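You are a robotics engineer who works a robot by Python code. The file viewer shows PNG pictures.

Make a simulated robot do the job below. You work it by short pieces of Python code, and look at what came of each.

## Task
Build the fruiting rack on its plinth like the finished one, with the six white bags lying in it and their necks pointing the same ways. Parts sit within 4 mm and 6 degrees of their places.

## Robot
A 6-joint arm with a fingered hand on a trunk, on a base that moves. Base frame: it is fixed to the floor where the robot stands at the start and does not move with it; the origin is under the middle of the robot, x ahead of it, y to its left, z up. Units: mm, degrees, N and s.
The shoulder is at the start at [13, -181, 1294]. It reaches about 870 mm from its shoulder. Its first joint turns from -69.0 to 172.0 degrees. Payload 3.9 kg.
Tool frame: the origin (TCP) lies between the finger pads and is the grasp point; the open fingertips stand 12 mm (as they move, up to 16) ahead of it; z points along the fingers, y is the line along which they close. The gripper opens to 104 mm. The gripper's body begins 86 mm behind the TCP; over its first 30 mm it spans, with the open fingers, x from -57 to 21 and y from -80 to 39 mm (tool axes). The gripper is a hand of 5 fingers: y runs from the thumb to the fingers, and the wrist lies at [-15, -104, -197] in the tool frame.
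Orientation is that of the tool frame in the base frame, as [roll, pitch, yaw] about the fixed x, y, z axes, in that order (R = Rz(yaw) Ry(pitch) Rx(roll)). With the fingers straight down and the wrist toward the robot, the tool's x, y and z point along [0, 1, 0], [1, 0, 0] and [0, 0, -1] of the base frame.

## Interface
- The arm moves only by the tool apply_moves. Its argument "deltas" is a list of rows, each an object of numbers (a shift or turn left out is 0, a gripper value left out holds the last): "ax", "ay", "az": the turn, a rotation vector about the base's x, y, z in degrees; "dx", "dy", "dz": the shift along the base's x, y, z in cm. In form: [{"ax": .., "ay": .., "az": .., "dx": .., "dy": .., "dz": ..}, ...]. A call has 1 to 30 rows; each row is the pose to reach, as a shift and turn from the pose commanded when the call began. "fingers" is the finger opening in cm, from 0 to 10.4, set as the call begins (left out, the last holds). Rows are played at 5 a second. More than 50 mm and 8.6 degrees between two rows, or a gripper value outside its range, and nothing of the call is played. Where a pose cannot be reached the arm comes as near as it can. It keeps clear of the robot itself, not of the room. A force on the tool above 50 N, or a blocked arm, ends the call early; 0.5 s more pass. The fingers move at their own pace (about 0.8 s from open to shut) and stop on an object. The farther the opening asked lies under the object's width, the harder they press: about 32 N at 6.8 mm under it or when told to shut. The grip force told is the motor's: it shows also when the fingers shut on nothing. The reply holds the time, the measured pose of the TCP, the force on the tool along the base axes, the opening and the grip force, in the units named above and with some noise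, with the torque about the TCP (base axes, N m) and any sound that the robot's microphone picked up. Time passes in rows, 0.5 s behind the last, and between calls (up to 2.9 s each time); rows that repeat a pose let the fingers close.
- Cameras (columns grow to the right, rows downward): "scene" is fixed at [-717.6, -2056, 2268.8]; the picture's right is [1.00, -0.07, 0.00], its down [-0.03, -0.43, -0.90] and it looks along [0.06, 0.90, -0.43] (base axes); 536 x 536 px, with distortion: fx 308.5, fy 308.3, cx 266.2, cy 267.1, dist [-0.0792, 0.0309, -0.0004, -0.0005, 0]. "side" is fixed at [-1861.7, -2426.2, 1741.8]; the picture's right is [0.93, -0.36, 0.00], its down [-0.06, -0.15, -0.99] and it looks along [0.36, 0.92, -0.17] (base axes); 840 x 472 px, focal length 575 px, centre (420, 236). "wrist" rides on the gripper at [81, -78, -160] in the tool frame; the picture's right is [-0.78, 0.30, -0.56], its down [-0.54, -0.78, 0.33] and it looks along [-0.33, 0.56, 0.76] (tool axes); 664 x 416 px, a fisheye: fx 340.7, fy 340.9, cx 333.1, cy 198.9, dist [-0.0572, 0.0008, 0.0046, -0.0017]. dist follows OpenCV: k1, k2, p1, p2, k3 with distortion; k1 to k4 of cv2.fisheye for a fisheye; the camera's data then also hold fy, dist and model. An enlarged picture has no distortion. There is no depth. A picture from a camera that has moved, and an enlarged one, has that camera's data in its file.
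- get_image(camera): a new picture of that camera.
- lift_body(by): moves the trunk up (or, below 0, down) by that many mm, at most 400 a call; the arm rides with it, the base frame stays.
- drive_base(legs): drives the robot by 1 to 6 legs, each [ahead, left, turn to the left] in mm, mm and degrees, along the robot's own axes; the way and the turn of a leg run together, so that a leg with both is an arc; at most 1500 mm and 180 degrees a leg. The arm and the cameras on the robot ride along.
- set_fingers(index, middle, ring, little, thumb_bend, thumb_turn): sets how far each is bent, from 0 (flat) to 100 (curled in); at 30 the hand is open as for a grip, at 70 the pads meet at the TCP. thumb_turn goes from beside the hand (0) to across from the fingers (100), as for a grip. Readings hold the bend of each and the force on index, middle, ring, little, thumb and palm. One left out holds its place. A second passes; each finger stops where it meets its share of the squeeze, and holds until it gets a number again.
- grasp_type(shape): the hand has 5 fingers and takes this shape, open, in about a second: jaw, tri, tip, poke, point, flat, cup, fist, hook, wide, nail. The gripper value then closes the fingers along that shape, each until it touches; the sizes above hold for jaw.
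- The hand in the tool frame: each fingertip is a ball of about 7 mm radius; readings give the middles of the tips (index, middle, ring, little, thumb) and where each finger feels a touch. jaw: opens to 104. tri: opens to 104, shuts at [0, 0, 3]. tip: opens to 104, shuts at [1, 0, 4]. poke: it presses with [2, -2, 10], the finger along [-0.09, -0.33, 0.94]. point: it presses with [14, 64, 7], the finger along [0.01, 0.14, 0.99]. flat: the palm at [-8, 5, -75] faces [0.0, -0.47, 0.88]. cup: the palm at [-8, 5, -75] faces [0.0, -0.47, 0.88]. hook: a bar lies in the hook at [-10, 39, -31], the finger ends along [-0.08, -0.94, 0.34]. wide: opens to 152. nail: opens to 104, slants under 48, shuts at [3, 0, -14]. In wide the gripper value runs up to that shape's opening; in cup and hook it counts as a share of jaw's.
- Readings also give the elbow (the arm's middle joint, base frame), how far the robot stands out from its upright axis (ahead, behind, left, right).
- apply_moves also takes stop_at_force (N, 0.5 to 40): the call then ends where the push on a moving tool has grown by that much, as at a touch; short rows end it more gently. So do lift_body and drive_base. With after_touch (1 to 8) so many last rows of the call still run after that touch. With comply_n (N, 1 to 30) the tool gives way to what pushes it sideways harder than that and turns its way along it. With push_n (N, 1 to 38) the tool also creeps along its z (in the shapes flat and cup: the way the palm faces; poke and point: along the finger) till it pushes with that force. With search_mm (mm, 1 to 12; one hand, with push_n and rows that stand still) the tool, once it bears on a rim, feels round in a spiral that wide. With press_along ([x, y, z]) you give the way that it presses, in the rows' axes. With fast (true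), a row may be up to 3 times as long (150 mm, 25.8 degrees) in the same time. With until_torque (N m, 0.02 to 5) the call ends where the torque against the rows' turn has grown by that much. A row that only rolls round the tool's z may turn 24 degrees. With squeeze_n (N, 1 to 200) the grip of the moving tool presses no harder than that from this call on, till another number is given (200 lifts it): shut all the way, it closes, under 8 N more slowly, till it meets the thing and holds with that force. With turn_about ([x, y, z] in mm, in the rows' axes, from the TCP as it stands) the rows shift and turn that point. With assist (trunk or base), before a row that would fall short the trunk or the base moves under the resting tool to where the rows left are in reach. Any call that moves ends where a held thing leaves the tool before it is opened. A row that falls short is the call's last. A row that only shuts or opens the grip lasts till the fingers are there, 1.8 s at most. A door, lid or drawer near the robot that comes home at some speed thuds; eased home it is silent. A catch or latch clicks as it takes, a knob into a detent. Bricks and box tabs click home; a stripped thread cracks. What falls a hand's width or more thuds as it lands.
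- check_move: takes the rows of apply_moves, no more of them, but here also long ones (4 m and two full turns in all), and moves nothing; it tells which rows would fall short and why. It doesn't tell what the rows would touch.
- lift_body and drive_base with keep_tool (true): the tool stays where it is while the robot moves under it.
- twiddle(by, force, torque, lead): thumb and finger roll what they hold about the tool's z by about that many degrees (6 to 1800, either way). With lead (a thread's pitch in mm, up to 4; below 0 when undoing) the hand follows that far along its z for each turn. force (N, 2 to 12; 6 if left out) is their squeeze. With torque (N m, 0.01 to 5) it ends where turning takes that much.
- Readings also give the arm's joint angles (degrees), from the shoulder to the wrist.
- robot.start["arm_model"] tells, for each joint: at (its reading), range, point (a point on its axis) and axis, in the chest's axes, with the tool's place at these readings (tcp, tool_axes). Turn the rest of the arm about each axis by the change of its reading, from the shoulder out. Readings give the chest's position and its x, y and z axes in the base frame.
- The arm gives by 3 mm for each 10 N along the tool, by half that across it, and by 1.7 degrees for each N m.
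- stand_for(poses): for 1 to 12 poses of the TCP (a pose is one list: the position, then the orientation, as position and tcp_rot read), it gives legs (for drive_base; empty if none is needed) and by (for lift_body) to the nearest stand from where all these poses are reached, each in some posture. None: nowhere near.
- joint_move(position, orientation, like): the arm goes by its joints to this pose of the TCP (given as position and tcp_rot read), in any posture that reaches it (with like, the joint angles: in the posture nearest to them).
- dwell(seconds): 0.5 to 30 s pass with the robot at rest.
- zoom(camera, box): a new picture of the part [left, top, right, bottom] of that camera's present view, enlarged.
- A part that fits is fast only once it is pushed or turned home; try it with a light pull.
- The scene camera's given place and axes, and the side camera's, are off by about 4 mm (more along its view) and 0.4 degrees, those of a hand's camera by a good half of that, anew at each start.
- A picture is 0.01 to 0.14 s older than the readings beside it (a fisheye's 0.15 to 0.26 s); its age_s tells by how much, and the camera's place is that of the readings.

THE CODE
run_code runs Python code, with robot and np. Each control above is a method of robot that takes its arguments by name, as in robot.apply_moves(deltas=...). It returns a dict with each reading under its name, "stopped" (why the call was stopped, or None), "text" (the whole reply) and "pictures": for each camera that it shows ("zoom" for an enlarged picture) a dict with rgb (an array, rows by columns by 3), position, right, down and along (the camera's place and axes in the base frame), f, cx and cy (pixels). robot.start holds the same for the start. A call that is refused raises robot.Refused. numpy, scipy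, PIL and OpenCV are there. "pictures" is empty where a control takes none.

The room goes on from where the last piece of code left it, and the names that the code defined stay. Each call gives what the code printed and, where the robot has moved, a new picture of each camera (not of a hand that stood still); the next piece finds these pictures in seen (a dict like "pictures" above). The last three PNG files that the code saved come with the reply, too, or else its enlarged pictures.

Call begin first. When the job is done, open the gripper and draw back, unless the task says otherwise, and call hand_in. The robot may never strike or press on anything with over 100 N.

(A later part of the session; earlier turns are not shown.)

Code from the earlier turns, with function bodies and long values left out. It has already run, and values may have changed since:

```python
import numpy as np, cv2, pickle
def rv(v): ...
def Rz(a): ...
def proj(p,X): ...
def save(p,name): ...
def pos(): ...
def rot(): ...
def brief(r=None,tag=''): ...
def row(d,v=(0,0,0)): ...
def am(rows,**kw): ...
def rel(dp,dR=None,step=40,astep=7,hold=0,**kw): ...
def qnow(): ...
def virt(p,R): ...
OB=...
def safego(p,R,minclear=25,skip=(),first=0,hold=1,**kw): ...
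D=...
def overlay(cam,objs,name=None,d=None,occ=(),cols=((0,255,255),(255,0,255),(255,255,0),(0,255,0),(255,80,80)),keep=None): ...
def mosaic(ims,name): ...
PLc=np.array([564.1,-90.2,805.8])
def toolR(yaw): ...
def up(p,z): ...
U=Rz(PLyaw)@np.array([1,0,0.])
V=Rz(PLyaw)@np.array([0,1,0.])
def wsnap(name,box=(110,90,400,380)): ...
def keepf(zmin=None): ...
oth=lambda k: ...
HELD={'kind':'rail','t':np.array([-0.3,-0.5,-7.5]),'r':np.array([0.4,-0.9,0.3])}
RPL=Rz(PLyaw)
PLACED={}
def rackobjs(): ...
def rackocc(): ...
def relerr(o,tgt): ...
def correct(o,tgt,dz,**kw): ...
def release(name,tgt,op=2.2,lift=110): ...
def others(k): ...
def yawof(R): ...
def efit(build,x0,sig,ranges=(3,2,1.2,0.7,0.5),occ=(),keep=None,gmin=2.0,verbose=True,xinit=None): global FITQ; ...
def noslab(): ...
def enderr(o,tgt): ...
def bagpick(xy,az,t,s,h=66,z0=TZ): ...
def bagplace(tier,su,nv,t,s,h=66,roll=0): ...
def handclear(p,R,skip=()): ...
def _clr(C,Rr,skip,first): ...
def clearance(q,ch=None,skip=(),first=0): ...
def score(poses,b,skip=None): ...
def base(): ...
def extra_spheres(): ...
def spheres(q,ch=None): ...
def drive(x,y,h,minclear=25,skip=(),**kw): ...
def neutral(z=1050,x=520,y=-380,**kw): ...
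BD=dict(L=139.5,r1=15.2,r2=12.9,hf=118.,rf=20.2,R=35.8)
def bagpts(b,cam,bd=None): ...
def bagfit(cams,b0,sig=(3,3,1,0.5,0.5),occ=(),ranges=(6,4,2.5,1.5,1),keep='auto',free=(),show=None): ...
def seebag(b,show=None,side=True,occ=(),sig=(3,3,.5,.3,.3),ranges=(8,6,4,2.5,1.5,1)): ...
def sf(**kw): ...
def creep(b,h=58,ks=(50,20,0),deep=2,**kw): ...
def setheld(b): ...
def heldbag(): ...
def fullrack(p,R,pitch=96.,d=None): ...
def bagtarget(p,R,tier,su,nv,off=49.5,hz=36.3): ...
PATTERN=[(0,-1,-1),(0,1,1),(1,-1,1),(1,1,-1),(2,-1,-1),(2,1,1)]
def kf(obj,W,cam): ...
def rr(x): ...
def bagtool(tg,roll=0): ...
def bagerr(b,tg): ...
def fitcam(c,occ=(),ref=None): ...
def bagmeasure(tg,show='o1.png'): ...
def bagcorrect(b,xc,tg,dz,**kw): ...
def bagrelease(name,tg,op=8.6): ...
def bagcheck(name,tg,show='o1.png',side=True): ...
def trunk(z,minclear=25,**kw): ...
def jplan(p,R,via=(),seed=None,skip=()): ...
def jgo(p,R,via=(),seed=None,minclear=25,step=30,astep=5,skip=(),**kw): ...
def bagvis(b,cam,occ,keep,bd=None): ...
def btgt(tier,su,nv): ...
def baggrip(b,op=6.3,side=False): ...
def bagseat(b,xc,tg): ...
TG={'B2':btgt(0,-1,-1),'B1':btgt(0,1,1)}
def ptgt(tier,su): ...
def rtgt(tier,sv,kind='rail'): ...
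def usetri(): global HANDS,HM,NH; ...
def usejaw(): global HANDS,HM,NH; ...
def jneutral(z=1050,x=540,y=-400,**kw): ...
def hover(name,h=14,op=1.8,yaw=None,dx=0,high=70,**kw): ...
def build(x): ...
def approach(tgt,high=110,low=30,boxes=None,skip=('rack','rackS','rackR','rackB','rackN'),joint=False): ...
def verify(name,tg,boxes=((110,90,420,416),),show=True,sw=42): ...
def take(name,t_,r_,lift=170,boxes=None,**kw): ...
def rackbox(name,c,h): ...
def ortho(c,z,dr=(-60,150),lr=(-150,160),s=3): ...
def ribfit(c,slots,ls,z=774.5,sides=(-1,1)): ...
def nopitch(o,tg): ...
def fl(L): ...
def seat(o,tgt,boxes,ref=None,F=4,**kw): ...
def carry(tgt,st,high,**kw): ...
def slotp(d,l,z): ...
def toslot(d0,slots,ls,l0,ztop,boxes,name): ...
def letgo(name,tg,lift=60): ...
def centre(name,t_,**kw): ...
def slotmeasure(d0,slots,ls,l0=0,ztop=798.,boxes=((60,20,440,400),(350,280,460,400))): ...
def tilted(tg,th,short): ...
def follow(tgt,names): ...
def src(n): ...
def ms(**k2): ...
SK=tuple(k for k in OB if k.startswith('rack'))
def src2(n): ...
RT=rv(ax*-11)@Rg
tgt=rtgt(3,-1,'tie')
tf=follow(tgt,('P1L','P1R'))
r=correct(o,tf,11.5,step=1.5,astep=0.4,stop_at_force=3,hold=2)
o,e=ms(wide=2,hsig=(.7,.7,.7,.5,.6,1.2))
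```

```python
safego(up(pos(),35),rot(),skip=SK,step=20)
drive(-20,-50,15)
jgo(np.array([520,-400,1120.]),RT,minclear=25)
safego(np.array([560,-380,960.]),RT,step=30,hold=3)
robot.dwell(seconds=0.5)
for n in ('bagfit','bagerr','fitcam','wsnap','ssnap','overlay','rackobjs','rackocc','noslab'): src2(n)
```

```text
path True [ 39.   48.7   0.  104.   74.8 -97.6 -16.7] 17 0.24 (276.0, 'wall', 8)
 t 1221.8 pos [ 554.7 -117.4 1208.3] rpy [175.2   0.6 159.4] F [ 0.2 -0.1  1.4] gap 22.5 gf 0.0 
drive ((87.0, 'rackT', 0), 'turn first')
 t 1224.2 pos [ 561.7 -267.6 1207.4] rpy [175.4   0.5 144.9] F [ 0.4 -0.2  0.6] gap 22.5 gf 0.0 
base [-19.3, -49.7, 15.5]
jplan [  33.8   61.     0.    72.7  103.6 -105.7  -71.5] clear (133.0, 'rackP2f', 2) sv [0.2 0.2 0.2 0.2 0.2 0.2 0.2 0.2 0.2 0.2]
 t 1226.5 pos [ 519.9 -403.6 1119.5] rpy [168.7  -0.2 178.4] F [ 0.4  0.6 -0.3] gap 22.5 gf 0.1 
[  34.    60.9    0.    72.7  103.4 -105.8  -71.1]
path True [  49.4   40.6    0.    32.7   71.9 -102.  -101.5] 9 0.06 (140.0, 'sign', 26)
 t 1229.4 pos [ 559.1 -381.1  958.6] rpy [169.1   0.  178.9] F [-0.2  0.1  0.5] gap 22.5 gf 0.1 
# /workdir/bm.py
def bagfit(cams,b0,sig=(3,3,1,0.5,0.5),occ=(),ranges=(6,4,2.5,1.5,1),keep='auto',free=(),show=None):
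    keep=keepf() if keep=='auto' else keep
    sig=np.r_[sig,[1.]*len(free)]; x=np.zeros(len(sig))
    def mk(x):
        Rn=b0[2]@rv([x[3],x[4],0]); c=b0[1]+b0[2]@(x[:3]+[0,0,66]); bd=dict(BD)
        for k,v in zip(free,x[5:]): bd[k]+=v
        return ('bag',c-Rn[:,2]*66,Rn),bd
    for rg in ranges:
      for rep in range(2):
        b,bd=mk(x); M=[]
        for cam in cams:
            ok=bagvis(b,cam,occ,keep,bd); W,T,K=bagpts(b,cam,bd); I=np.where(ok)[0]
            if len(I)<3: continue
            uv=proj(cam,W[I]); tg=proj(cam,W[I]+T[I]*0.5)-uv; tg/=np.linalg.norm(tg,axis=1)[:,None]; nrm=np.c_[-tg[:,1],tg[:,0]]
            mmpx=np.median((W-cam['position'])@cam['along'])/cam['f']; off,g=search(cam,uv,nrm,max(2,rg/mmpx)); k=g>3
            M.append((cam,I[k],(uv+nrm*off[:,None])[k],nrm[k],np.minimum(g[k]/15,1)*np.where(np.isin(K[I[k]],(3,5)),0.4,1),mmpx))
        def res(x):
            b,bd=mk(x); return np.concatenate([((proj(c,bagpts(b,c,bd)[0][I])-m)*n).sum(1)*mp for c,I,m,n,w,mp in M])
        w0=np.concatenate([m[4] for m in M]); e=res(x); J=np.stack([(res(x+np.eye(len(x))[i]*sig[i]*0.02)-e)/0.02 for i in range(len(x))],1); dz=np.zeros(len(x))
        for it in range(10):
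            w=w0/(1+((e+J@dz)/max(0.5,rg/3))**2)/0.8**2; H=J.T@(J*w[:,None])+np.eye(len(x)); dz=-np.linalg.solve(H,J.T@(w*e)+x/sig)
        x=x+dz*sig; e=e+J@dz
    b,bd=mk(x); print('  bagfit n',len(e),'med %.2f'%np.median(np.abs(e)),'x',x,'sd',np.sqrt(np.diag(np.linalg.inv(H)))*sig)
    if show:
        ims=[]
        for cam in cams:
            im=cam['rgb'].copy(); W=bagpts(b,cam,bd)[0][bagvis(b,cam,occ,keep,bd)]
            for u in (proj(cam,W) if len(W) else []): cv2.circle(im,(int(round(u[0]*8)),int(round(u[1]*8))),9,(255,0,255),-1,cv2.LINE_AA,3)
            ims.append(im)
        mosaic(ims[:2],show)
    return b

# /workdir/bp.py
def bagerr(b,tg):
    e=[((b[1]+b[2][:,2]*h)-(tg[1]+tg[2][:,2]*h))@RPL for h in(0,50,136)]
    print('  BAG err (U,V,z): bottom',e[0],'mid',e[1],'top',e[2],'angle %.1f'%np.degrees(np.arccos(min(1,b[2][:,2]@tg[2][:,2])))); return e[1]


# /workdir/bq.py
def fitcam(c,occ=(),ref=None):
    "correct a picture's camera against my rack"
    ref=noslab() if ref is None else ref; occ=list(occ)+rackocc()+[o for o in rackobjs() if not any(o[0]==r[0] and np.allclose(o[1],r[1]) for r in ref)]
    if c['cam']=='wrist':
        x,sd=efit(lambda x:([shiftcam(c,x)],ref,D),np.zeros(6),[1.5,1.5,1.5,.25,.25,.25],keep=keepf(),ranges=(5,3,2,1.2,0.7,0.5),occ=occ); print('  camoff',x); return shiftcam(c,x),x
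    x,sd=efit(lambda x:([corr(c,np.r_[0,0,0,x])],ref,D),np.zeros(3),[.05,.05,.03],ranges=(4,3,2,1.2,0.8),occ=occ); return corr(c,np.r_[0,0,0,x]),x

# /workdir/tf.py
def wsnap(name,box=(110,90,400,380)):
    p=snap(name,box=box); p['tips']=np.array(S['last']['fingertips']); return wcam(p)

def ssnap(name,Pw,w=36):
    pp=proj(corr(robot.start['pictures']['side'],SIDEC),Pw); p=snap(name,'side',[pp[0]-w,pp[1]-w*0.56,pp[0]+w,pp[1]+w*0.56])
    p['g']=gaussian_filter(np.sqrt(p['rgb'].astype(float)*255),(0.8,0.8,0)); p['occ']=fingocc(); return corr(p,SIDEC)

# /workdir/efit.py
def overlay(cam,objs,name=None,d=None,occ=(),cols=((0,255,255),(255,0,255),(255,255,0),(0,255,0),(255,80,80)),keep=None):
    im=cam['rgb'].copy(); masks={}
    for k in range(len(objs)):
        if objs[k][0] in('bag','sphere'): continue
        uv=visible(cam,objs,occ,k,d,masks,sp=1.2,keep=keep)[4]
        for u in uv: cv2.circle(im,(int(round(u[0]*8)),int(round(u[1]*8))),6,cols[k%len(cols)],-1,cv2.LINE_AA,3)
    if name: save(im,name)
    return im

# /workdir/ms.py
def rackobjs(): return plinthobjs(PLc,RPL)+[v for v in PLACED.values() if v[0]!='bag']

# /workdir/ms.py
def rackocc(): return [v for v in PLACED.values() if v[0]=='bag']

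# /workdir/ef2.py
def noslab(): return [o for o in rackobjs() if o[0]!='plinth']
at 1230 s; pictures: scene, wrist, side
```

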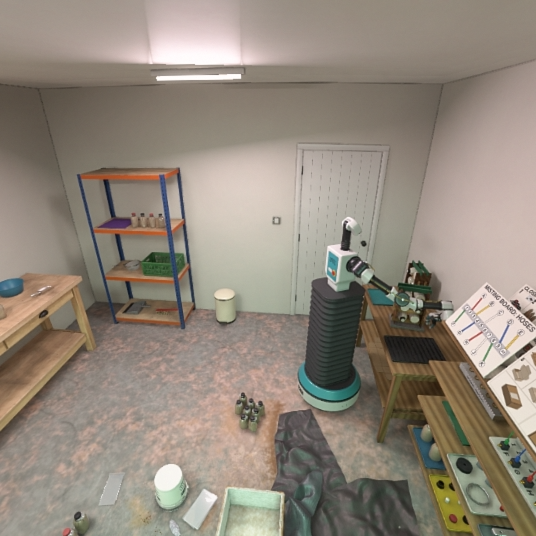

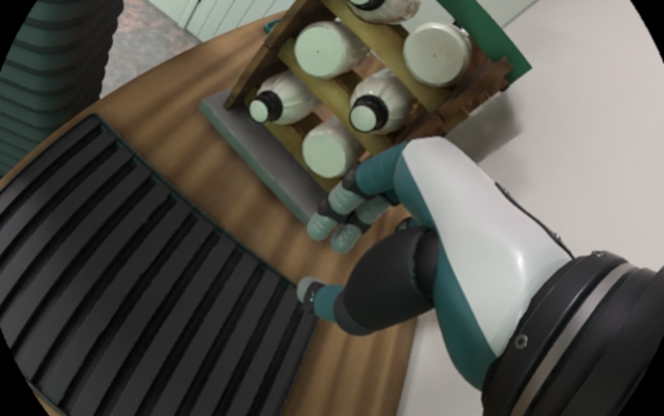

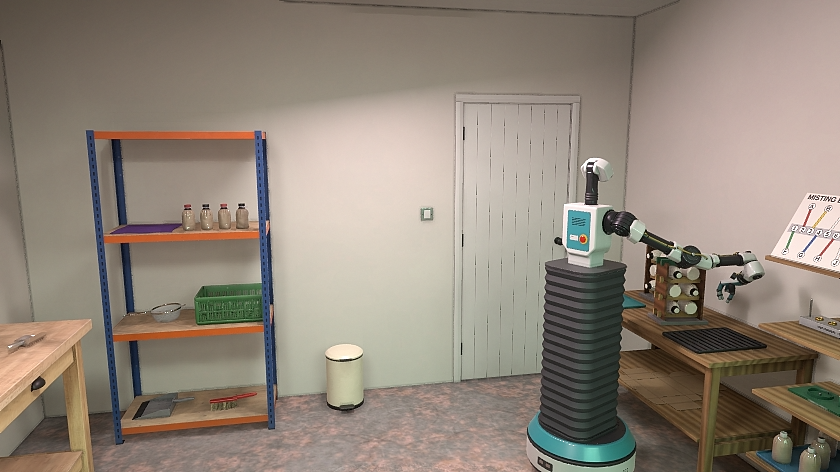

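```python
VW=[]
def takeview(box):
    robot.dwell(seconds=0.5)
    c,x=fitcam(wsnap('v%d'%len(VW),box)); VW.append(c); return c
takeview((190,0,500,230))
safego(np.array([470,-340,980.]),RT,step=25,hold=2)
takeview((190,0,500,290))
safego(np.array([440,-300,900.]),RT,step=25,hold=2)
takeview((220,0,600,290))
mosaic([overlay(c,noslab(),occ=rackocc(),keep=keepf()) for c in VW],'o1.png')
```

```text
fit n 1246 med|e| 0.24 inl 0.67
  camoff [ 1.2 -2.1  0.3  0.3 -0.   0.1]
path True [  7.4  59.2   0.   86.9 105.4 -83.5 -76.3] 16 0.19 (129.0, 'rackn4', 4)
 t 1232.7 pos [ 470.3 -339.5  980.6] rpy [168.8   0.1 178.6] F [-0.5  0.4  0.2] gap 22.5 gf 0.1 
  fit n 1181 med|e| 0.24 inl 0.70
  camoff [ 0.1 -1.7 -0.   0.2 -0.1  0. ]
path True [  1.6  49.3   0.   89.5  96.  -78.7 -78. ] 33 0.24 (103.0, 'rackn4', 8)
 t 1234.6 pos [ 440.3 -302.1  899.5] rpy [169.2   0.  178.5] F [0.6 0.3 0.3] gap 22.5 gf 0.1 
  fit n 1685 med|e| 0.40 inl 0.45
  camoff [-0.7 -2.8 -0.6  0.2 -0.1  0.1]
at 1235 s; pictures: scene, wrist, side
```

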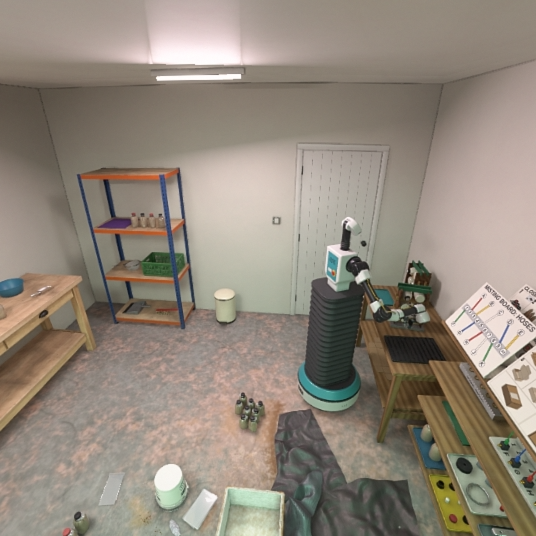

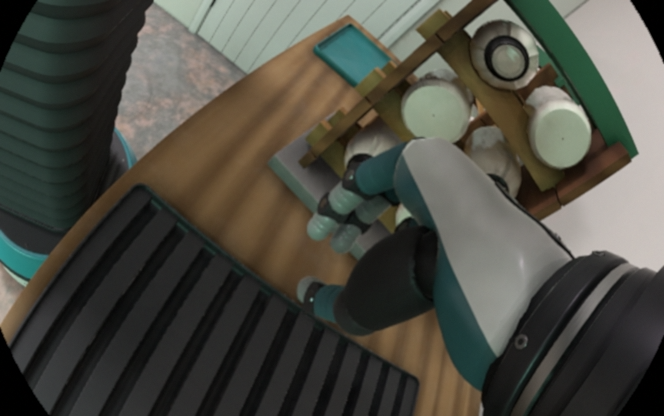

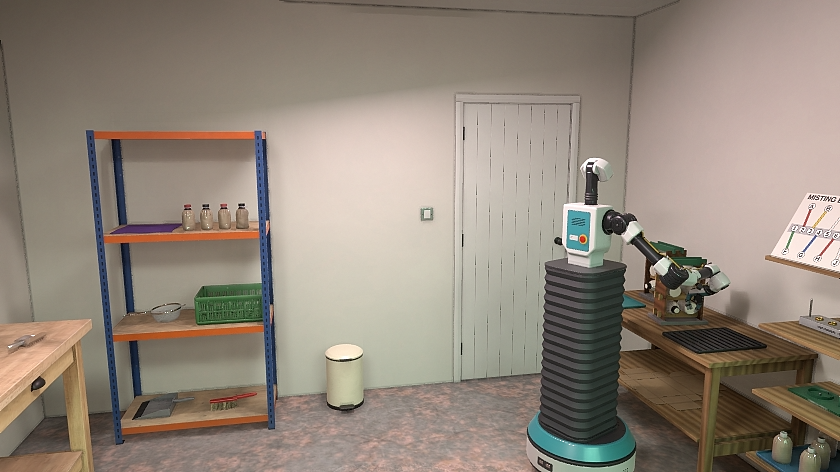

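```python
safego(np.array([500,-340,980.]),RT,step=25,hold=0)
safego(np.array([540,-320,1110.]),RT,step=25,hold=2)
takeview((170,20,480,330))
safego(np.array([560,-260,1170.]),toolR(160),step=25,hold=2)
takeview((130,40,450,350))
mosaic([overlay(c,noslab(),occ=rackocc(),keep=keepf()) for c in VW[-2:]],'o1.png')
```

```text
path True [ 18.   51.8   0.   78.6  97.1 -91.5 -77. ] 23 0.24 (110.0, 'rackn4', 8)
 t 1236.6 pos [ 500.6 -339.4  980.8] rpy [169.1  -0.1 178.5] F [ 0.3  0.3 -0.7] gap 22.5 gf 0.1 
path True [  35.7   51.     0.    80.1   95.6 -103.6  -62.9] 11 0.24 (121.0, 'rackn4', 4)
 t 1238.4 pos [ 539.6 -320.5 1109.4] rpy [169.1  -0.1 178.6] F [-0.1  0.2 -0.2] gap 22.5 gf 0.0 
  fit n 1382 med|e| 0.23 inl 0.67
  camoff [-1.1 -0.9  0.9  0.2 -0.1 -0. ]
path True [  42.3   41.     0.    95.8   73.5 -107.9  -33.1] 7 0.26 (104.0, 'rackP2f', 2)
 t 1240.5 pos [ 560.1 -259.8 1170. ] rpy [179.8   0.2 160. ] F [ 0.1 -0.1  1.2] gap 22.5 gf 0.0 
  fit n 1528 med|e| 0.25 inl 0.63
  camoff [-0.1 -1.1  0.5  0.  -0.2  0.2]
at 1241 s; pictures: scene, wrist, side, o1.png
```

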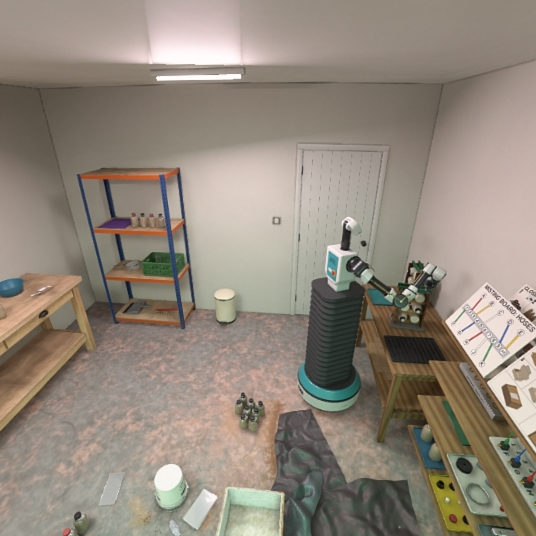

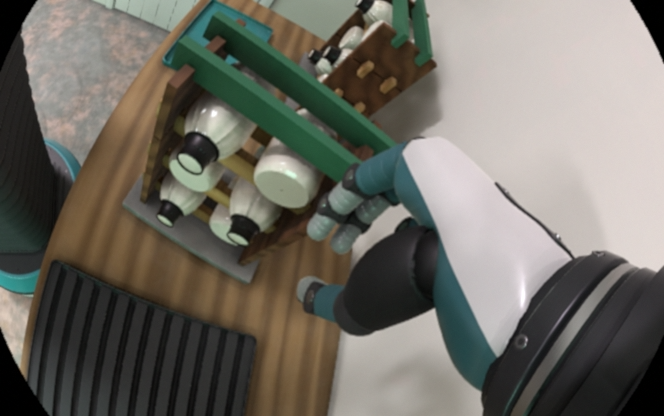

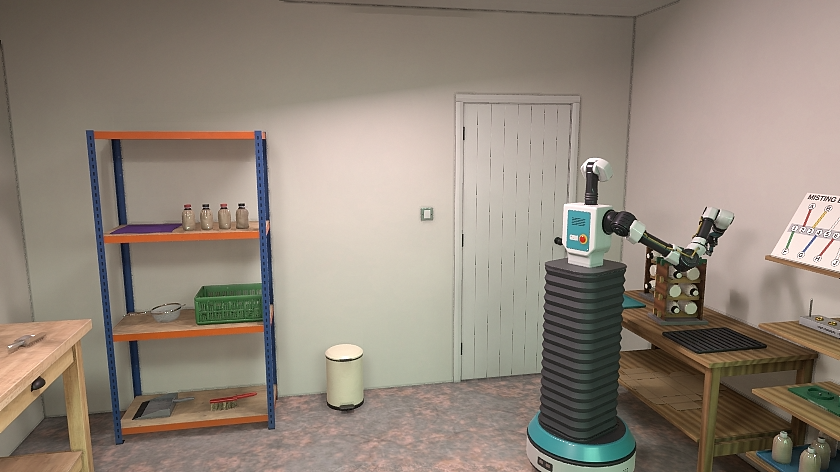

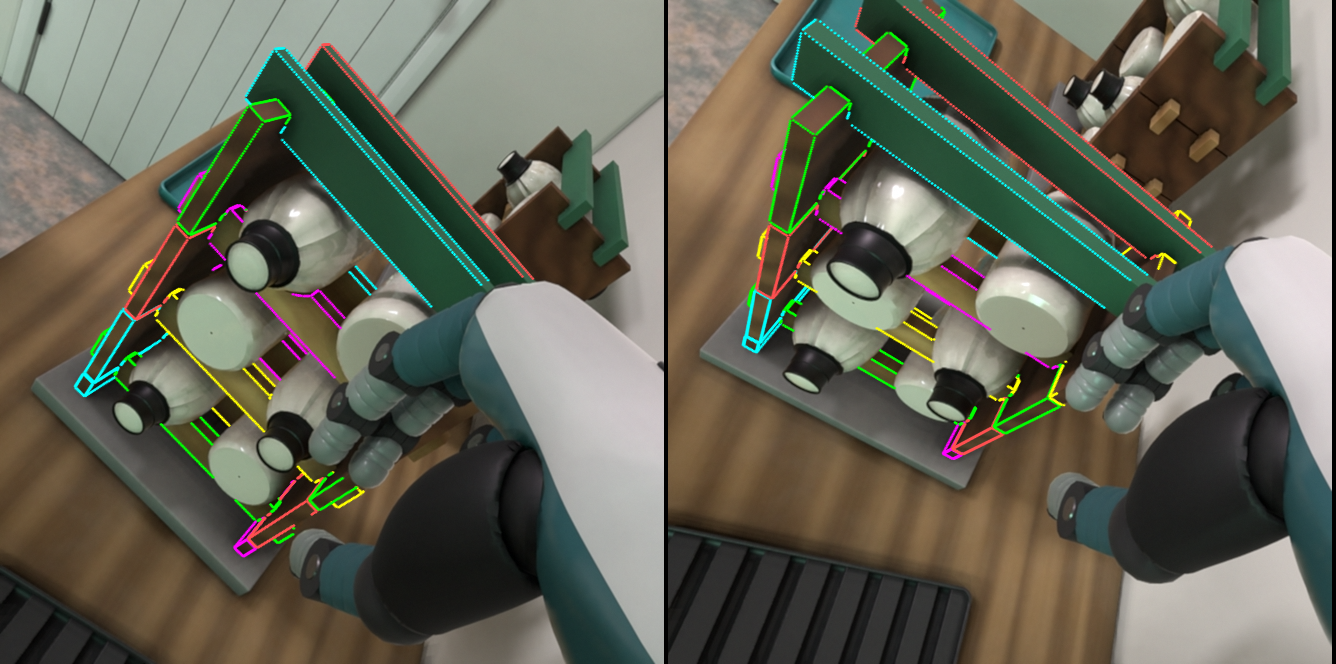

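```python
FB={}
for n in ('B2','B1','B4','B3','B6','B5'):
    b0=PLACED.pop(n)
    try:
        print(n); bagerr(b0,TG[n])
        b=bagfit([VW[4],VW[3],VW[0],VW[1],VW[2]],b0,sig=(1,1,4,1.5,1.5),occ=rackobjs()+rackocc(),ranges=(4,2.5,1.5,1)); FB[n]=b; bagerr(b,TG[n])
    finally: PLACED[n]=b0
ims=[]
for cam in (VW[4],VW[3]):
    im=cam['rgb'].copy()
    for n,b in FB.items():
        occ=rackobjs()+[v for k,v in FB.items() if k!=n]
        for bb,col in ((TG[n],(255,0,255)),):
            W=bagpts(bb,cam,BD)[0][bagvis(bb,cam,occ,keepf(),BD)]
            for u in (proj(cam,W) if len(W) else []): cv2.circle(im,(int(round(u[0]*8)),int(round(u[1]*8))),7,col,-1,cv2.LINE_AA,3)
    ims.append(im)
mosaic(ims,'o1.png')
for n in PLACED:
    if n in TG and PLACED[n][0]!='bag': e=relerr(PLACED[n],TG[n]); print(n,e[0],e[1])
```

```text
B2
  BAG err (U,V,z): bottom [ 0.4 -0.4 -0.1] mid [ 0.5 -0.4 -0.3] top [ 0.7 -0.4 -0.4] angle 0.2
  bagfit n 450 med 0.35 x [ 0.1 -0.1  0.6  0.1 -0.5] sd [0.4 0.1 0.2 0.1 0.4]
  BAG err (U,V,z): bottom [ 0.4 -1.   0.5] mid [ 0.6 -1.  -0.1] top [ 0.9 -1.  -1. ] angle 0.7
B1
  BAG err (U,V,z): bottom [ 0.9 -1.3 -1.6] mid [ 0.4 -1.3 -0.7] top [-0.3 -1.3  0.9] angle 1.2
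  bagfit n 207 med 0.30 x [ 0.5 -0.6 -1.  -0.5 -0.2] sd [0.6 0.2 0.4 0.3 0.4]
  BAG err (U,V,z): bottom [-0.3 -2.3 -0.9] mid [-0.3 -2.3 -0.1] top [-0.4 -2.3  1.2] angle 0.9
B4
  BAG err (U,V,z): bottom [0. 0. 0.] mid [0. 0. 0.] top [0. 0. 0.] angle 0.0
  bagfit n 333 med 0.21 x [-1.4  0.6  0.4  0.6  1. ] sd [0.2 0.1 0.2 0.1 0.3]
  BAG err (U,V,z): bottom [-1.3 -0.4 -2.5] mid [-0.7 -0.4 -1.7] top [ 0.2 -0.4 -0.2] angle 1.1
B3
  BAG err (U,V,z): bottom [0. 0. 0.] mid [0. 0. 0.] top [0. 0. 0.] angle 0.0
  bagfit n 455 med 0.34 x [-0.6  1.  -1.9  0.  -0.9] sd [0.3 0.2 0.2 0.2 0.3]
  BAG err (U,V,z): bottom [ 1.1 -1.9  0.4] mid [ 1.  -1.9 -0.4] top [ 1.  -1.9 -1.8] angle 0.9
B6
  BAG err (U,V,z): bottom [0. 0. 0.] mid [0. 0. 0.] top [0. 0. 0.] angle 0.0
  bagfit n 636 med 0.20 x [-0.9 -0.3 -0.2 -0.5  0.8] sd [0.1 0.1 0.1 0.1 0. ]
  BAG err (U,V,z): bottom [ 0.8  0.2 -1.8] mid [ 0.4  0.2 -1.2] top [-0.3  0.2 -0. ] angle 0.9
B5
  BAG err (U,V,z): bottom [0. 0. 0.] mid [0. 0. 0.] top [0. 0. 0.] angle 0.0
  bagfit n 395 med 0.38 x [ 0.3 -0.9 -2.6  0.4  1.2] sd [0.2 0.2 0.2 0.2 0.2]
  BAG err (U,V,z): bottom [-0.4 -2.6 -1.1] mid [-0.8 -2.6 -0.1] top [-1.4 -2.6  1.7] angle 1.3
P3L [-0.1  0.2 -0.1] [-0.  -0.1  0.3]
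P3R [-0.3  0.4  0.2] [-0.5 -0.1  0.4]
R6 [0.6 0.6 0.2] [ 0.3 -0.   0.1]
R2 [-0.1  0.1  0.1] [ 0.3 -0.   0.1]
P2L [-0.  -0.2  0.1] [-0.2 -0.2  0. ]
P2R [-0.5  0.3  0.3] [-0.2 -0.2  0.7]
R1 [-0.2  0.6  0.3] [-0.5 -0.   0.3]
R5 [-0.2  0.5  0.1] [ 0.  -0.1  0.1]
P1L [-0.3 -0.3  0. ] [-0.1 -0.2  0. ]
P1R [-0.3 -0.1  0.5] [ 0.  -0.1 -0.1]
T1 [ 0.3 -0.1  0.2] [-0.3 -0.1  0.1]
T2 [0.1 0.8 0.3] [-0.5 -0.1  0.1]
at 1241 s; pictures: o1.png
```

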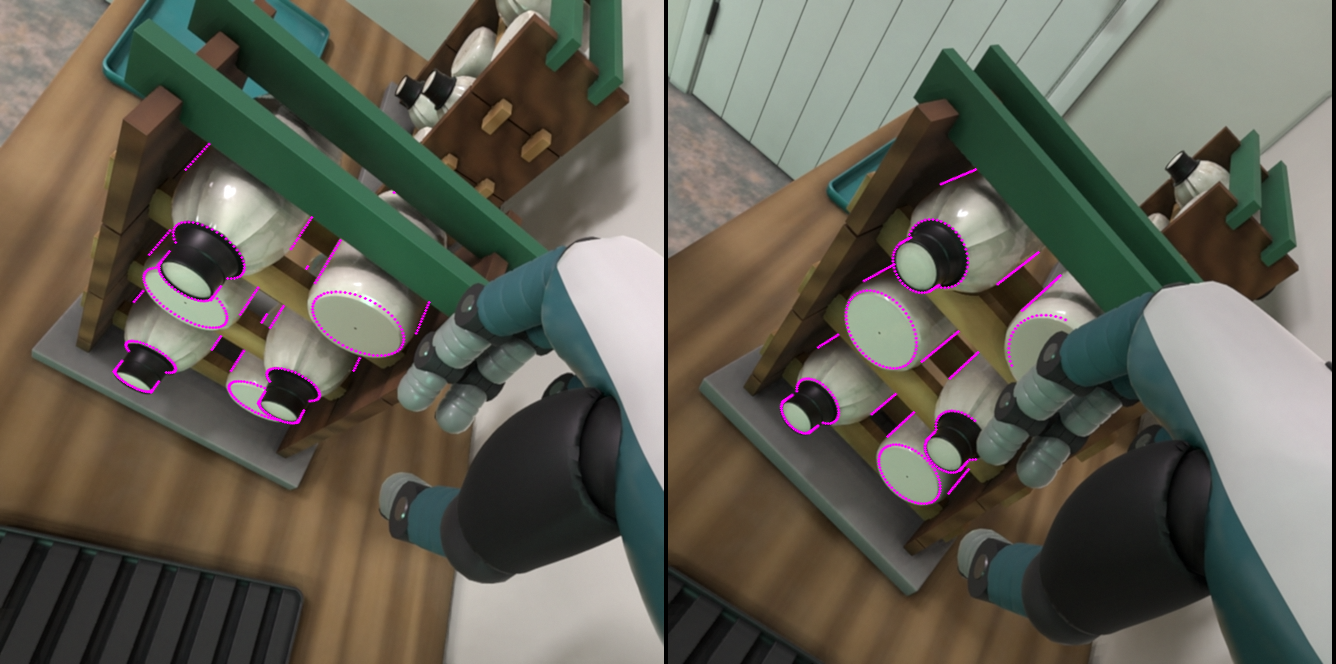

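```python
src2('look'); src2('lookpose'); print(OB['model'],OB['mneck'])
cands=[]
for v in (170,210,250):
  for u in (0,40):
    for yw in (160,180):
        p=PLc+U*u+V*v; p[2]=1200; R=toolR(yw); cam=p+R@[81,-78,-160]
        L=[(round(score([(p,R)],(x,y,h,1350),skip=()),1),x,y,h) for x,y in ((0,9),(20,100),(35,200),(-40,100)) for h in (15,30,45)]
        print(v,u,yw,p,(cam-PLc)@RPL,max(L))
```

```text
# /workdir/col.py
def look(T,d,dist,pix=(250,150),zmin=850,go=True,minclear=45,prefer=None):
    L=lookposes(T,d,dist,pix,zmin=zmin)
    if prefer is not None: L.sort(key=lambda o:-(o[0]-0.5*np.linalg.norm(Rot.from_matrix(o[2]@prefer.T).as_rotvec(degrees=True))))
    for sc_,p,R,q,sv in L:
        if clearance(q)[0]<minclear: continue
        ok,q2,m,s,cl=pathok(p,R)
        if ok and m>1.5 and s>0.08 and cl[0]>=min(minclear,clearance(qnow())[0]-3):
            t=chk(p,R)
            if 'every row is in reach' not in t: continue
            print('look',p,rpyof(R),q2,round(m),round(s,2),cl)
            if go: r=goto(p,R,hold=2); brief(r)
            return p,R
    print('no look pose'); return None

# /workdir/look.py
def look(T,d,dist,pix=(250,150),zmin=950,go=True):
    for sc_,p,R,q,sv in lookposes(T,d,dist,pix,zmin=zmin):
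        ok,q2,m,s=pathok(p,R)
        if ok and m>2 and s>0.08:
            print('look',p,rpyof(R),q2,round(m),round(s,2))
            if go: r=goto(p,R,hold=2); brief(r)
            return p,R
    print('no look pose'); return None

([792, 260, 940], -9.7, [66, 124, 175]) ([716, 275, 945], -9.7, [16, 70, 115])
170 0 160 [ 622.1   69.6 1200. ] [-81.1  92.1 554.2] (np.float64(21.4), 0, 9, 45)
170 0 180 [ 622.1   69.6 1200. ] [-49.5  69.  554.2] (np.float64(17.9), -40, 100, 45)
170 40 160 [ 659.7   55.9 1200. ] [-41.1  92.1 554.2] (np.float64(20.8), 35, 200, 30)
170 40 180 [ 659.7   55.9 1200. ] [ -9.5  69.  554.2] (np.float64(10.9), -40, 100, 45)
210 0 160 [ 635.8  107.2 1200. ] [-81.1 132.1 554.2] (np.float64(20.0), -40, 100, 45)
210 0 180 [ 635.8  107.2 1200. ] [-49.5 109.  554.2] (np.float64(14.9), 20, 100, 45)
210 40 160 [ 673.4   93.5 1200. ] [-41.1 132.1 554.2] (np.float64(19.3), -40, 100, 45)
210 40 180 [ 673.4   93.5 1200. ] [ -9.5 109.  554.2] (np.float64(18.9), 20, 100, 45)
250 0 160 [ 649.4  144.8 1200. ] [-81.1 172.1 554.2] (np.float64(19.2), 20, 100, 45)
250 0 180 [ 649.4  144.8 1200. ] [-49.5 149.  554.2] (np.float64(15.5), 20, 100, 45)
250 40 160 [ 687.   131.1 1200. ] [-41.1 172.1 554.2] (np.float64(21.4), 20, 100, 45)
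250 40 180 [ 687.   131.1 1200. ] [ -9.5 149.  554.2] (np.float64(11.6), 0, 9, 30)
at 1241 s; pictures: none, as the robot has not moved
```

```python
best=[]
for v in (170,210):
  for tl in (10,18):
    for yw in (145,160):
        p=PLc+U*30+V*v; p[2]=1195; R=toolR(yw); R=rv(R[:,0]*tl)@R; cam=p+R@[81,-78,-160]
        L=[(round(float(score([(p,R)],(x,y,h,1350),skip=())),1),x,y,h) for x,y in ((0,9),(20,100),(35,200),(-40,100),(-40,200)) for h in (15,30,45)]
        cv=virt(p,R); uv=proj(cv,np.array([TG[n][1]+TG[n][2][:,2]*136 for n in ('B1','B3','B5')]))
        print(v,tl,yw,(cam-PLc)@RPL,max(L),uv.ravel().round())
```

```text
170 10 145 [-60.9 143.7 560.3] (14.1, -40, 100, 45) [218. 320. 159. 313. 252. 347.]
170 10 160 [-51.  121.  560.3] (11.7, -40, 100, 15) [204. 318. 148. 291. 231. 345.]
170 18 145 [-54.6 167.1 565.5] (11.4, -40, 100, 15) [230. 292. 171. 288. 259. 326.]
170 18 160 [-51.  145.3 565.5] (9.4, -40, 200, 45) [217. 290. 161. 266. 238. 324.]
210 10 145 [-60.9 183.7 560.3] (13.7, 20, 100, 45) [214. 344. 154. 343. 246. 382.]
210 10 160 [-51.  161.  560.3] (15.4, -40, 200, 45) [194. 340. 135. 319. 216. 378.]
210 18 145 [-54.6 207.1 565.5] (8.5, -40, 200, 15) [225. 316. 165. 317. 251. 360.]
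210 18 160 [-51.  185.3 565.5] (4.9, -40, 100, 30) [205. 312. 147. 293. 222. 355.]
at 1241 s; pictures: none, as the robot has not moved
```

```python
st=(-40,200,45)
p=PLc+U*30+V*210; p[2]=1205; R=toolR(160); R=rv(R[:,0]*10)@R
b=base(); Rr=Rz(b[2]-st[2]); p_=np.r_[b[:2],0]+Rr@(p-np.r_[st[:2],0]); R_=Rr@R; print(p_)
safego(up(pos(),35),rot(),step=20)
jgo(p_,R_,minclear=40)
drive(*st,minclear=50)
safego(p,R,step=20,hold=2,minclear=40)
c=takeview((90,220,330,416))
mosaic([overlay(c,noslab(),occ=rackocc(),keep=keepf())],'o1.png')
```

```text
[ 542.5 -486.1 1205. ]
path True [  47.2   40.9    0.    95.3   74.5 -111.6  -30.9] 3 0.28 (129.0, 'rackP2f', 2)
 t 1241.8 pos [ 560.4 -258.7 1207.8] rpy [179.8   0.3 160. ] F [-1.2  0.7 -0.2] gap 22.5 gf 0.0 
jplan [  41.2   65.1    0.    80.6   74.3 -103.7  -28.8] clear (130.0, 'rackP2f', 2) sv [0.3 0.3 0.3 0.2 0.2 0.2 0.2 0.2 0.2 0.2]
 t 1244.2 pos [ 544.8 -492.4 1204.4] rpy [-170.4   -0.3  131. ] F [0.1 0.2 0.2] gap 22.5 gf 0.1 
[  42.4   64.4    0.    80.2   73.8 -104.5  -29.4]
drive ((82.0, 'rackT', 1), 'turn first')
 t 1248.2 pos [ 672.1   86.2 1202.6] rpy [-170.3   -0.4  159.8] F [ 0.2  0.4 -0.2] gap 22.5 gf 0.1 
base [-33.3, 193.5, 44.7]
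path True [  41.1   64.3    0.    82.2   74.1 -104.   -27.5] 11 0.15 (89.0, 'model', 2)
 t 1249.3 pos [ 663.2   97.  1205.8] rpy [-169.9    0.2  159.8] F [-0.1 -1.  -0.3] gap 22.5 gf 0.1 
  fit n 1091 med|e| 0.25 inl 0.61
  camoff [-0.4 -1.1 -0.1  0.2  0.1  0.3]
at 1250 s; pictures: scene, wrist, side, o1.png
```

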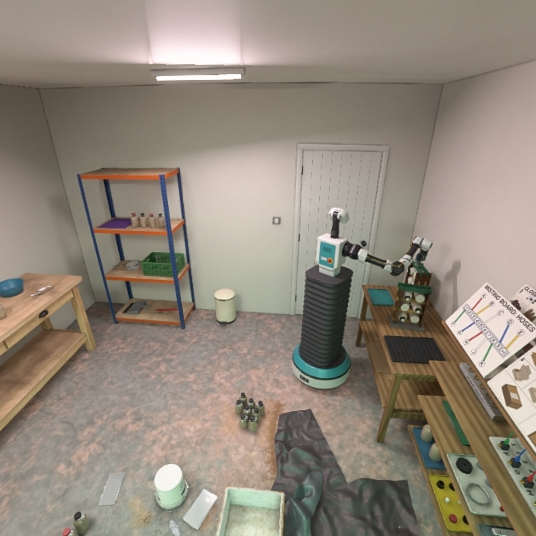

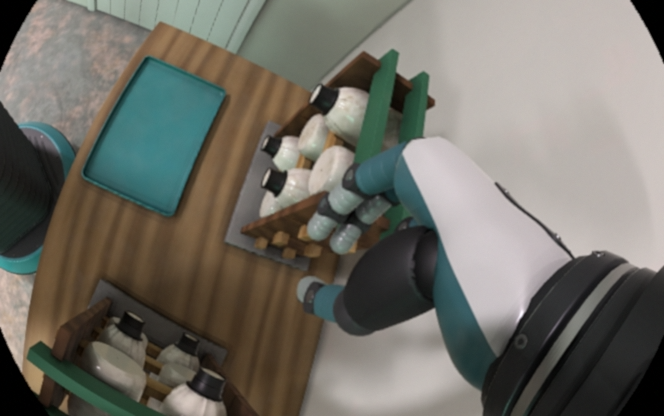

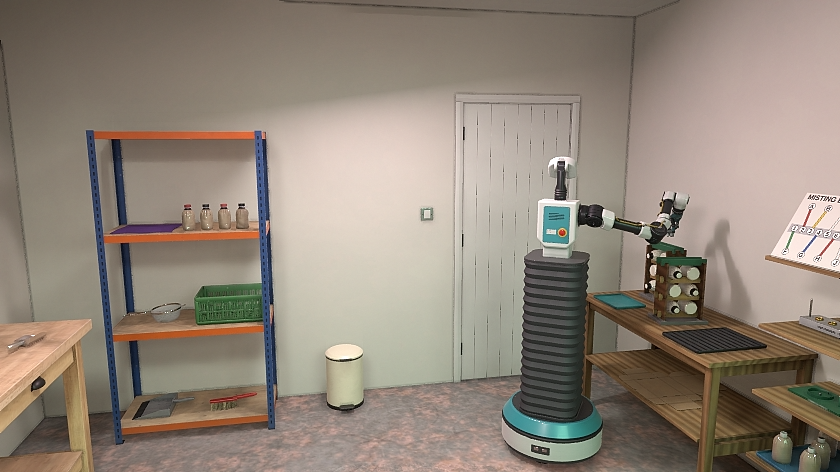

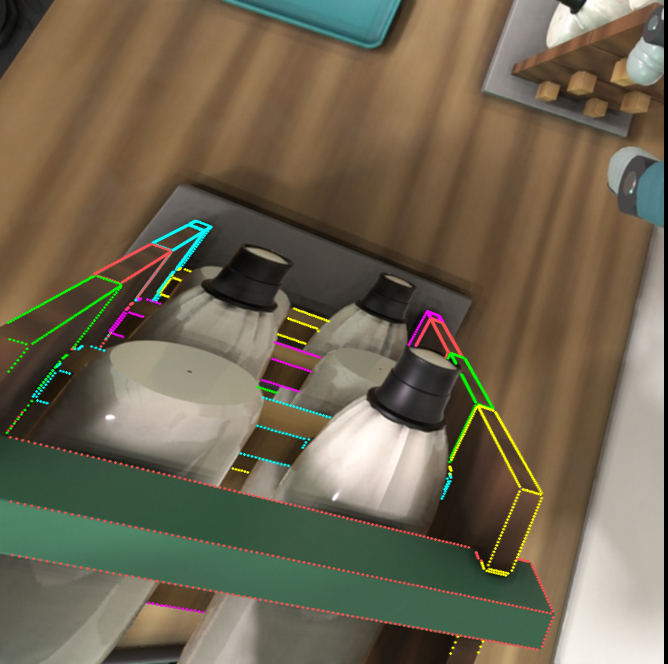

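```python
for n in ('B1','B3','B5'):
    b0=PLACED.pop(n)
    try:
        print(n)
        b=bagfit([VW[5]],TG[n],sig=(.6,.6,4,.6,.6),occ=rackobjs()+rackocc(),ranges=(4,2.5,1.5,1)); bagerr(b,TG[n])
        b=bagfit([VW[5],VW[4],VW[3]],TG[n],sig=(1,1,4,1.5,1.5),occ=rackobjs()+rackocc(),ranges=(4,2.5,1.5,1)); bagerr(b,TG[n])
    finally: PLACED[n]=b0
cam=VW[5]; im=cam['rgb'].copy()
for n in FB:
    occ=rackobjs()+[v for k,v in FB.items() if k!=n]; bb=TG[n]
    W=bagpts(bb,cam,BD)[0][bagvis(bb,cam,occ,keepf(),BD)]
    for u in (proj(cam,W) if len(W) else []): cv2.circle(im,(int(round(u[0]*8)),int(round(u[1]*8))),7,(255,0,255),-1,cv2.LINE_AA,3)
m=wsnap('md',(215,40,455,280))
mosaic([im,m['rgb']],'o1.png')
s1=robot.zoom(camera='side',box=[580,225,780,337])['pictures']['zoom']['rgb']
save(s1,'o2.png')
```

```text
B1
  bagfit n 83 med 0.37 x [-0.1 -0.5 -1.2  0.1 -0.2] sd [0.6 0.3 0.2 0.3 0.4]
  BAG err (U,V,z): bottom [-0.4 -1.2  0.1] mid [-0.5 -1.2 -0.1] top [-0.6 -1.2 -0.3] angle 0.2
  bagfit n 222 med 0.35 x [-1.6 -0.3 -1.4  0.1  0.1] sd [0.3 0.1 0.1 0.2 0.3]
  BAG err (U,V,z): bottom [-0.2 -1.4 -1.7] mid [-0.3 -1.4 -1.6] top [-0.5 -1.4 -1.5] angle 0.1
B3
  bagfit n 76 med 0.36 x [-0.2  0.  -1.4 -0.3 -0.3] sd [0.6 0.4 0.2 0.3 0.4]
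  BAG err (U,V,z): bottom [-0.2 -1.4  0.1] mid [-0.  -1.4 -0.1] top [ 0.4 -1.4 -0.5] angle 0.4
  bagfit n 237 med 0.31 x [-0.8  0.8 -1.7  0.2 -0.5] sd [0.3 0.1 0.1 0.1 0.4]
  BAG err (U,V,z): bottom [ 1.1 -1.7 -0.2] mid [ 0.9 -1.7 -0.7] top [ 0.5 -1.7 -1.5] angle 0.6
B5
  bagfit n 98 med 0.27 x [-0.2 -0.1 -1.6 -0.3 -0.3] sd [0.6 0.2 0.2 0.2 0.4]
  BAG err (U,V,z): bottom [-0.4 -1.6  0.1] mid [-0.1 -1.6 -0.1] top [ 0.2 -1.6 -0.5] angle 0.4
  bagfit n 231 med 0.34 x [-1.5 -0.2 -1.6 -0.4  0.6] sd [0.3 0.1 0.2 0.1 0.3]
  BAG err (U,V,z): bottom [-0.7 -1.6 -2.3] mid [-0.3 -1.6 -1.7] top [ 0.3 -1.7 -0.7] angle 0.8
at 1250 s; pictures: o1.png, o2.png
```

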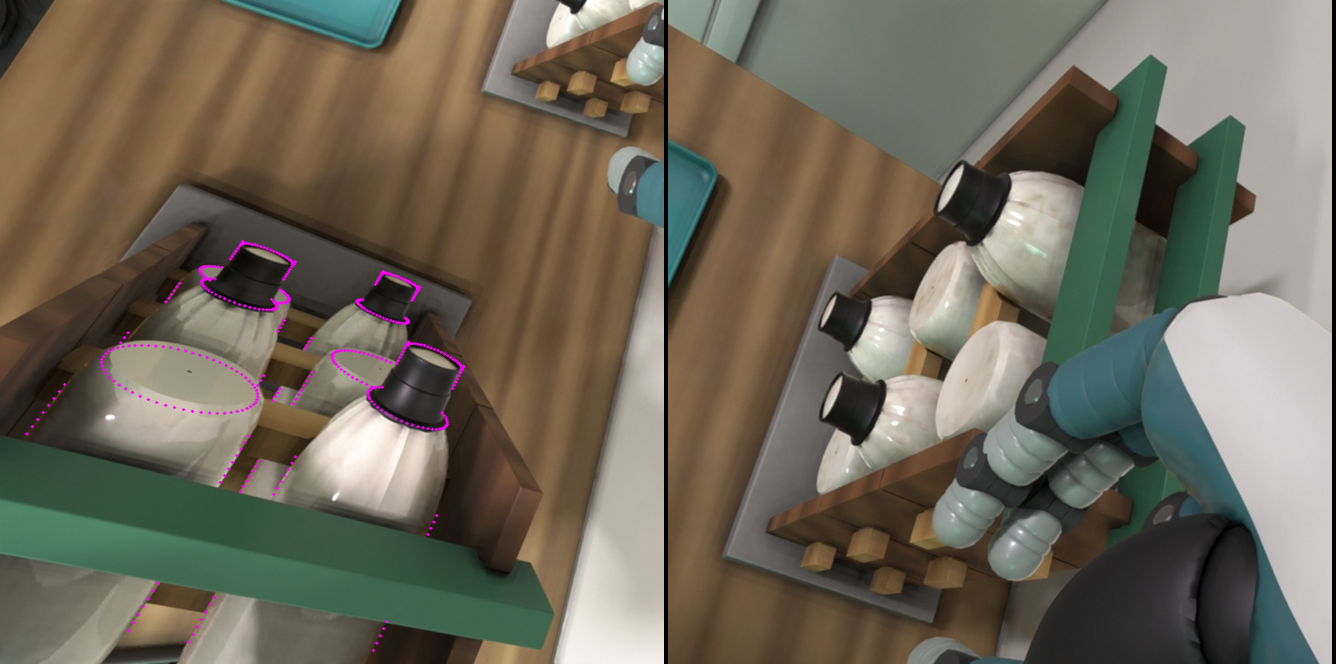

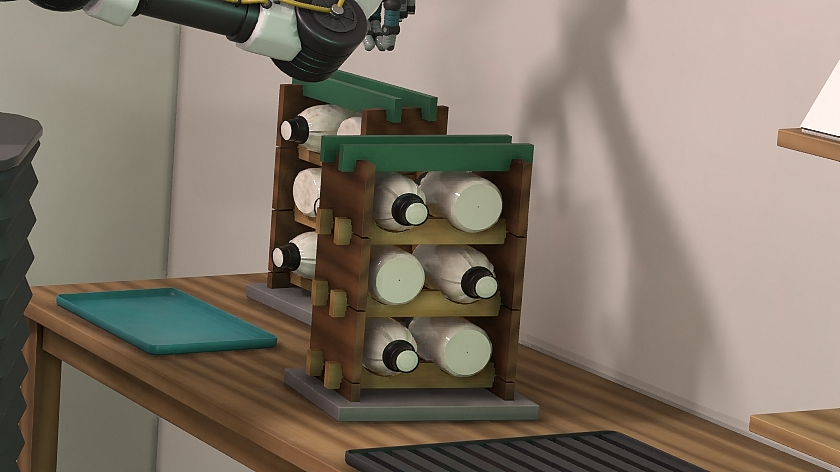

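```python
best=None
Rm0=Rz(-99.7); 
def tomodel(o,cm,Rm): 
    A=Rm@RPL.T; return (o[0],cm+A@(o[1]-PLc),A@o[2])
parts=[TG.get(n,PLACED[n]) for n in PLACED if PLACED[n][0]!='bag']; bags={n:TG[n] for n in FB}
cm0=np.array([792,260,PLc[2]])
def mk(x): return cm0+x[:3],rv(x[3:6])@Rm0
def bld(x):
    cm,Rm=mk(x); return [m],[tomodel(o,cm,Rm) for o in parts],D
occ=[tomodel(b,cm0,Rm0) for b in bags.values()]
x,sd=efit(bld,np.zeros(6),[5,5,2,.3,.3,1.5],keep=keepf(),ranges=(8,6,4,3,2,1.2,0.7,0.5),occ=occ); print(x,sd)
cm,Rm=mk(x); objs=bld(x)[1]; MB={n:tomodel(b,cm,Rm) for n,b in bags.items()}
im=overlay(m,objs,occ=list(MB.values()),keep=keepf())
for n,b0 in MB.items():
    occ=objs+[v for k,v in MB.items() if k!=n]
    try:
        b=bagfit([m],b0,sig=(.6,.6,4,.6,.6),occ=occ,ranges=(4,2.5,1.5,1)); print(n,'model bag vs my target (along neck axis, +=toward neck)',((b[1]-b0[1])@b0[2]).round(1))
    except Exception as ex: print(n,ex)
    W=bagpts(b0,m,BD)[0][bagvis(b0,m,occ,keepf(),BD)]
    for u in (proj(m,W) if len(W) else []): cv2.circle(im,(int(round(u[0]*8)),int(round(u[1]*8))),7,(255,0,255),-1,cv2.LINE_AA,3)
save(im,'o1.png')
```

```text
fit n 1294 med|e| 0.16 inl 0.72
[ 1.7 -2.5  0.1 -0.2  0.2  0.2] [0.1 0.1 0.1 0.  0.  0. ]
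  bagfit n 75 med 0.45 x [-0.1  0.   0.5 -0.3 -0.4] sd [0.6 0.4 0.2 0.4 0.4]
B2 model bag vs my target (along neck axis, +=toward neck) [ 0.3 -0.4  0.5]
  bagfit n 33 med 0.23 x [ 0.1 -0.3 -0.8 -0.2 -0. ] sd [0.6 0.5 0.3 0.5 0.5]
B1 model bag vs my target (along neck axis, +=toward neck) [ 0.1 -0.5 -0.8]
  bagfit n 77 med 0.45 x [-0.2  0.1  0.2 -0.4 -0.6] sd [0.6 0.4 0.2 0.4 0.4]
B4 model bag vs my target (along neck axis, +=toward neck) [ 0.5 -0.4  0.2]
  bagfit n 67 med 0.29 x [-0.1  0.  -1.  -0.1  0.3] sd [0.6 0.4 0.3 0.4 0.4]
B3 model bag vs my target (along neck axis, +=toward neck) [-0.4 -0.1 -1. ]
  bagfit n 103 med 0.27 x [-0.1  0.1  0.2 -0.3 -0.6] sd [0.5 0.4 0.2 0.3 0.3]
B6 model bag vs my target (along neck axis, +=toward neck) [ 0.6 -0.2  0.2]
  bagfit n 60 med 0.25 x [ 0.1 -0.2 -0.8 -0.4  0.3] sd [0.6 0.5 0.3 0.4 0.4]
B5 model bag vs my target (along neck axis, +=toward neck) [-0.2 -0.7 -0.8]
at 1250 s; pictures: o1.png
```

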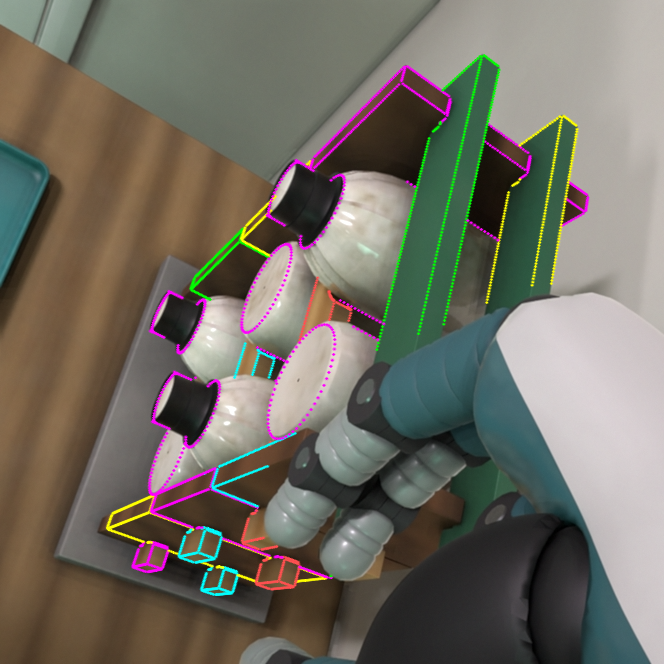

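```python
drive(-140,170,45,minclear=50)
p=pos(); safego(np.array([p[0]-90,p[1]+20,1215.]),rot(),step=25,hold=1,minclear=50)
r=am([row([0,0,0])]*5,fingers=9); brief(r)
robot.dwell(seconds=2)
print(clearance(qnow()))
s1=robot.zoom(camera='side',box=[580,225,780,337])['pictures']['zoom']['rgb']
s2=robot.zoom(camera='scene',box=[350,235,470,375])['pictures']['zoom']['rgb']
mosaic([s1,s2],'o1.png')
```

```text
drive ((93.0, 'model', 2), 'move first')
 t 1251.7 pos [ 557.1   76.1 1205.4] rpy [-170.1    0.2  160. ] F [-0.2 -1.1 -0.3] gap 22.5 gf 0.1 
base [-142.4, 174.7, 44.6]
path False [  5.8  98.7   0.  100.8 105.7 -67.4 -15.7] -1 0 (126.0, 'rackP2n', 0)
Traceback (most recent call last):
  File "code236", line 2, in <module>
    p=pos(); safego(np.array([p[0]-90,p[1]+20,1215.]),rot(),step=25,hold=1,minclear=50)
             ~~~~~~^^^^^^^^^^^^^^^^^^^^^^^^^^^^^^^^^^^^^^^^^^^^^^^^^^^^^^^^^^^^^^^^^^^^
AssertionError: path not ok
at 1252 s; pictures: scene, wrist, side
```

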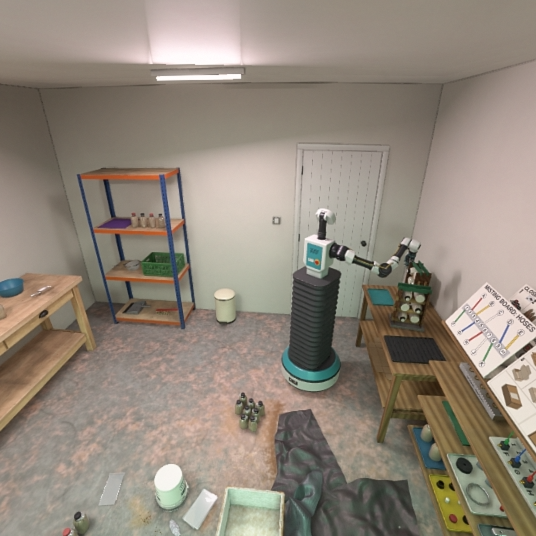

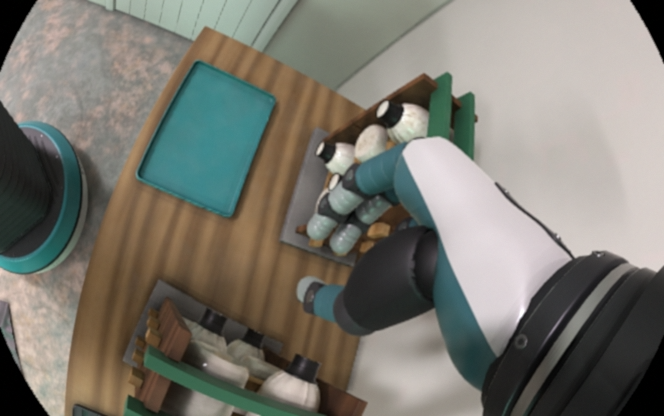

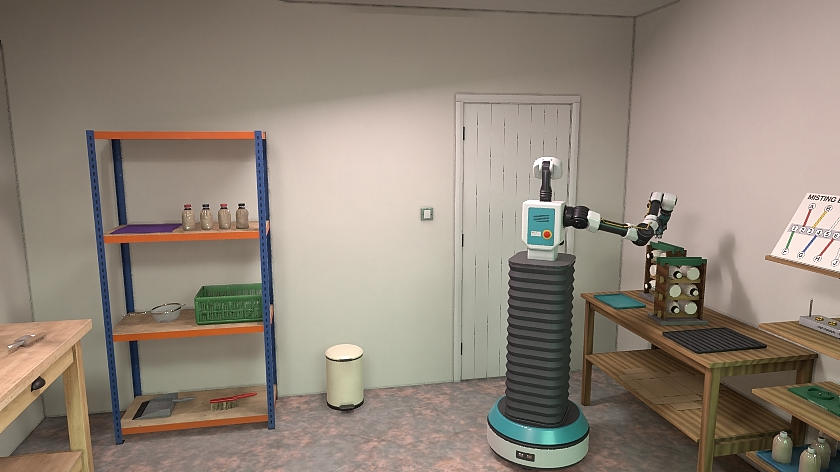

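```python
drive(-290,220,45,minclear=50)
r=am([row([0,0,0])]*5,fingers=9); brief(r)
robot.dwell(seconds=2)
print(clearance(qnow()))
s1=robot.zoom(camera='side',box=[580,225,780,337])['pictures']['zoom']['rgb']
s2=robot.zoom(camera='scene',box=[350,235,470,375])['pictures']['zoom']['rgb']
mosaic([s1,s2],'o1.png')
```

```text
drive ((131.0, 'rackP2n', 0), 'turn first')
 t 1253.9 pos [ 407.8  122.2 1204.1] rpy [-170.1    0.2  160. ] F [-0.3  0.   0.2] gap 22.5 gf 0.2 
base [-287.7, 224.3, 44.5]
 t 1256.1 pos [ 408.7  123.3 1206.4] rpy [-170.1    0.2  160. ] F [-0.1  0.  -0.2] gap 91.4 gf 0.1 
(164.0, 'rackT', 0)
at 1258 s; pictures: scene, wrist, side, o1.png
```

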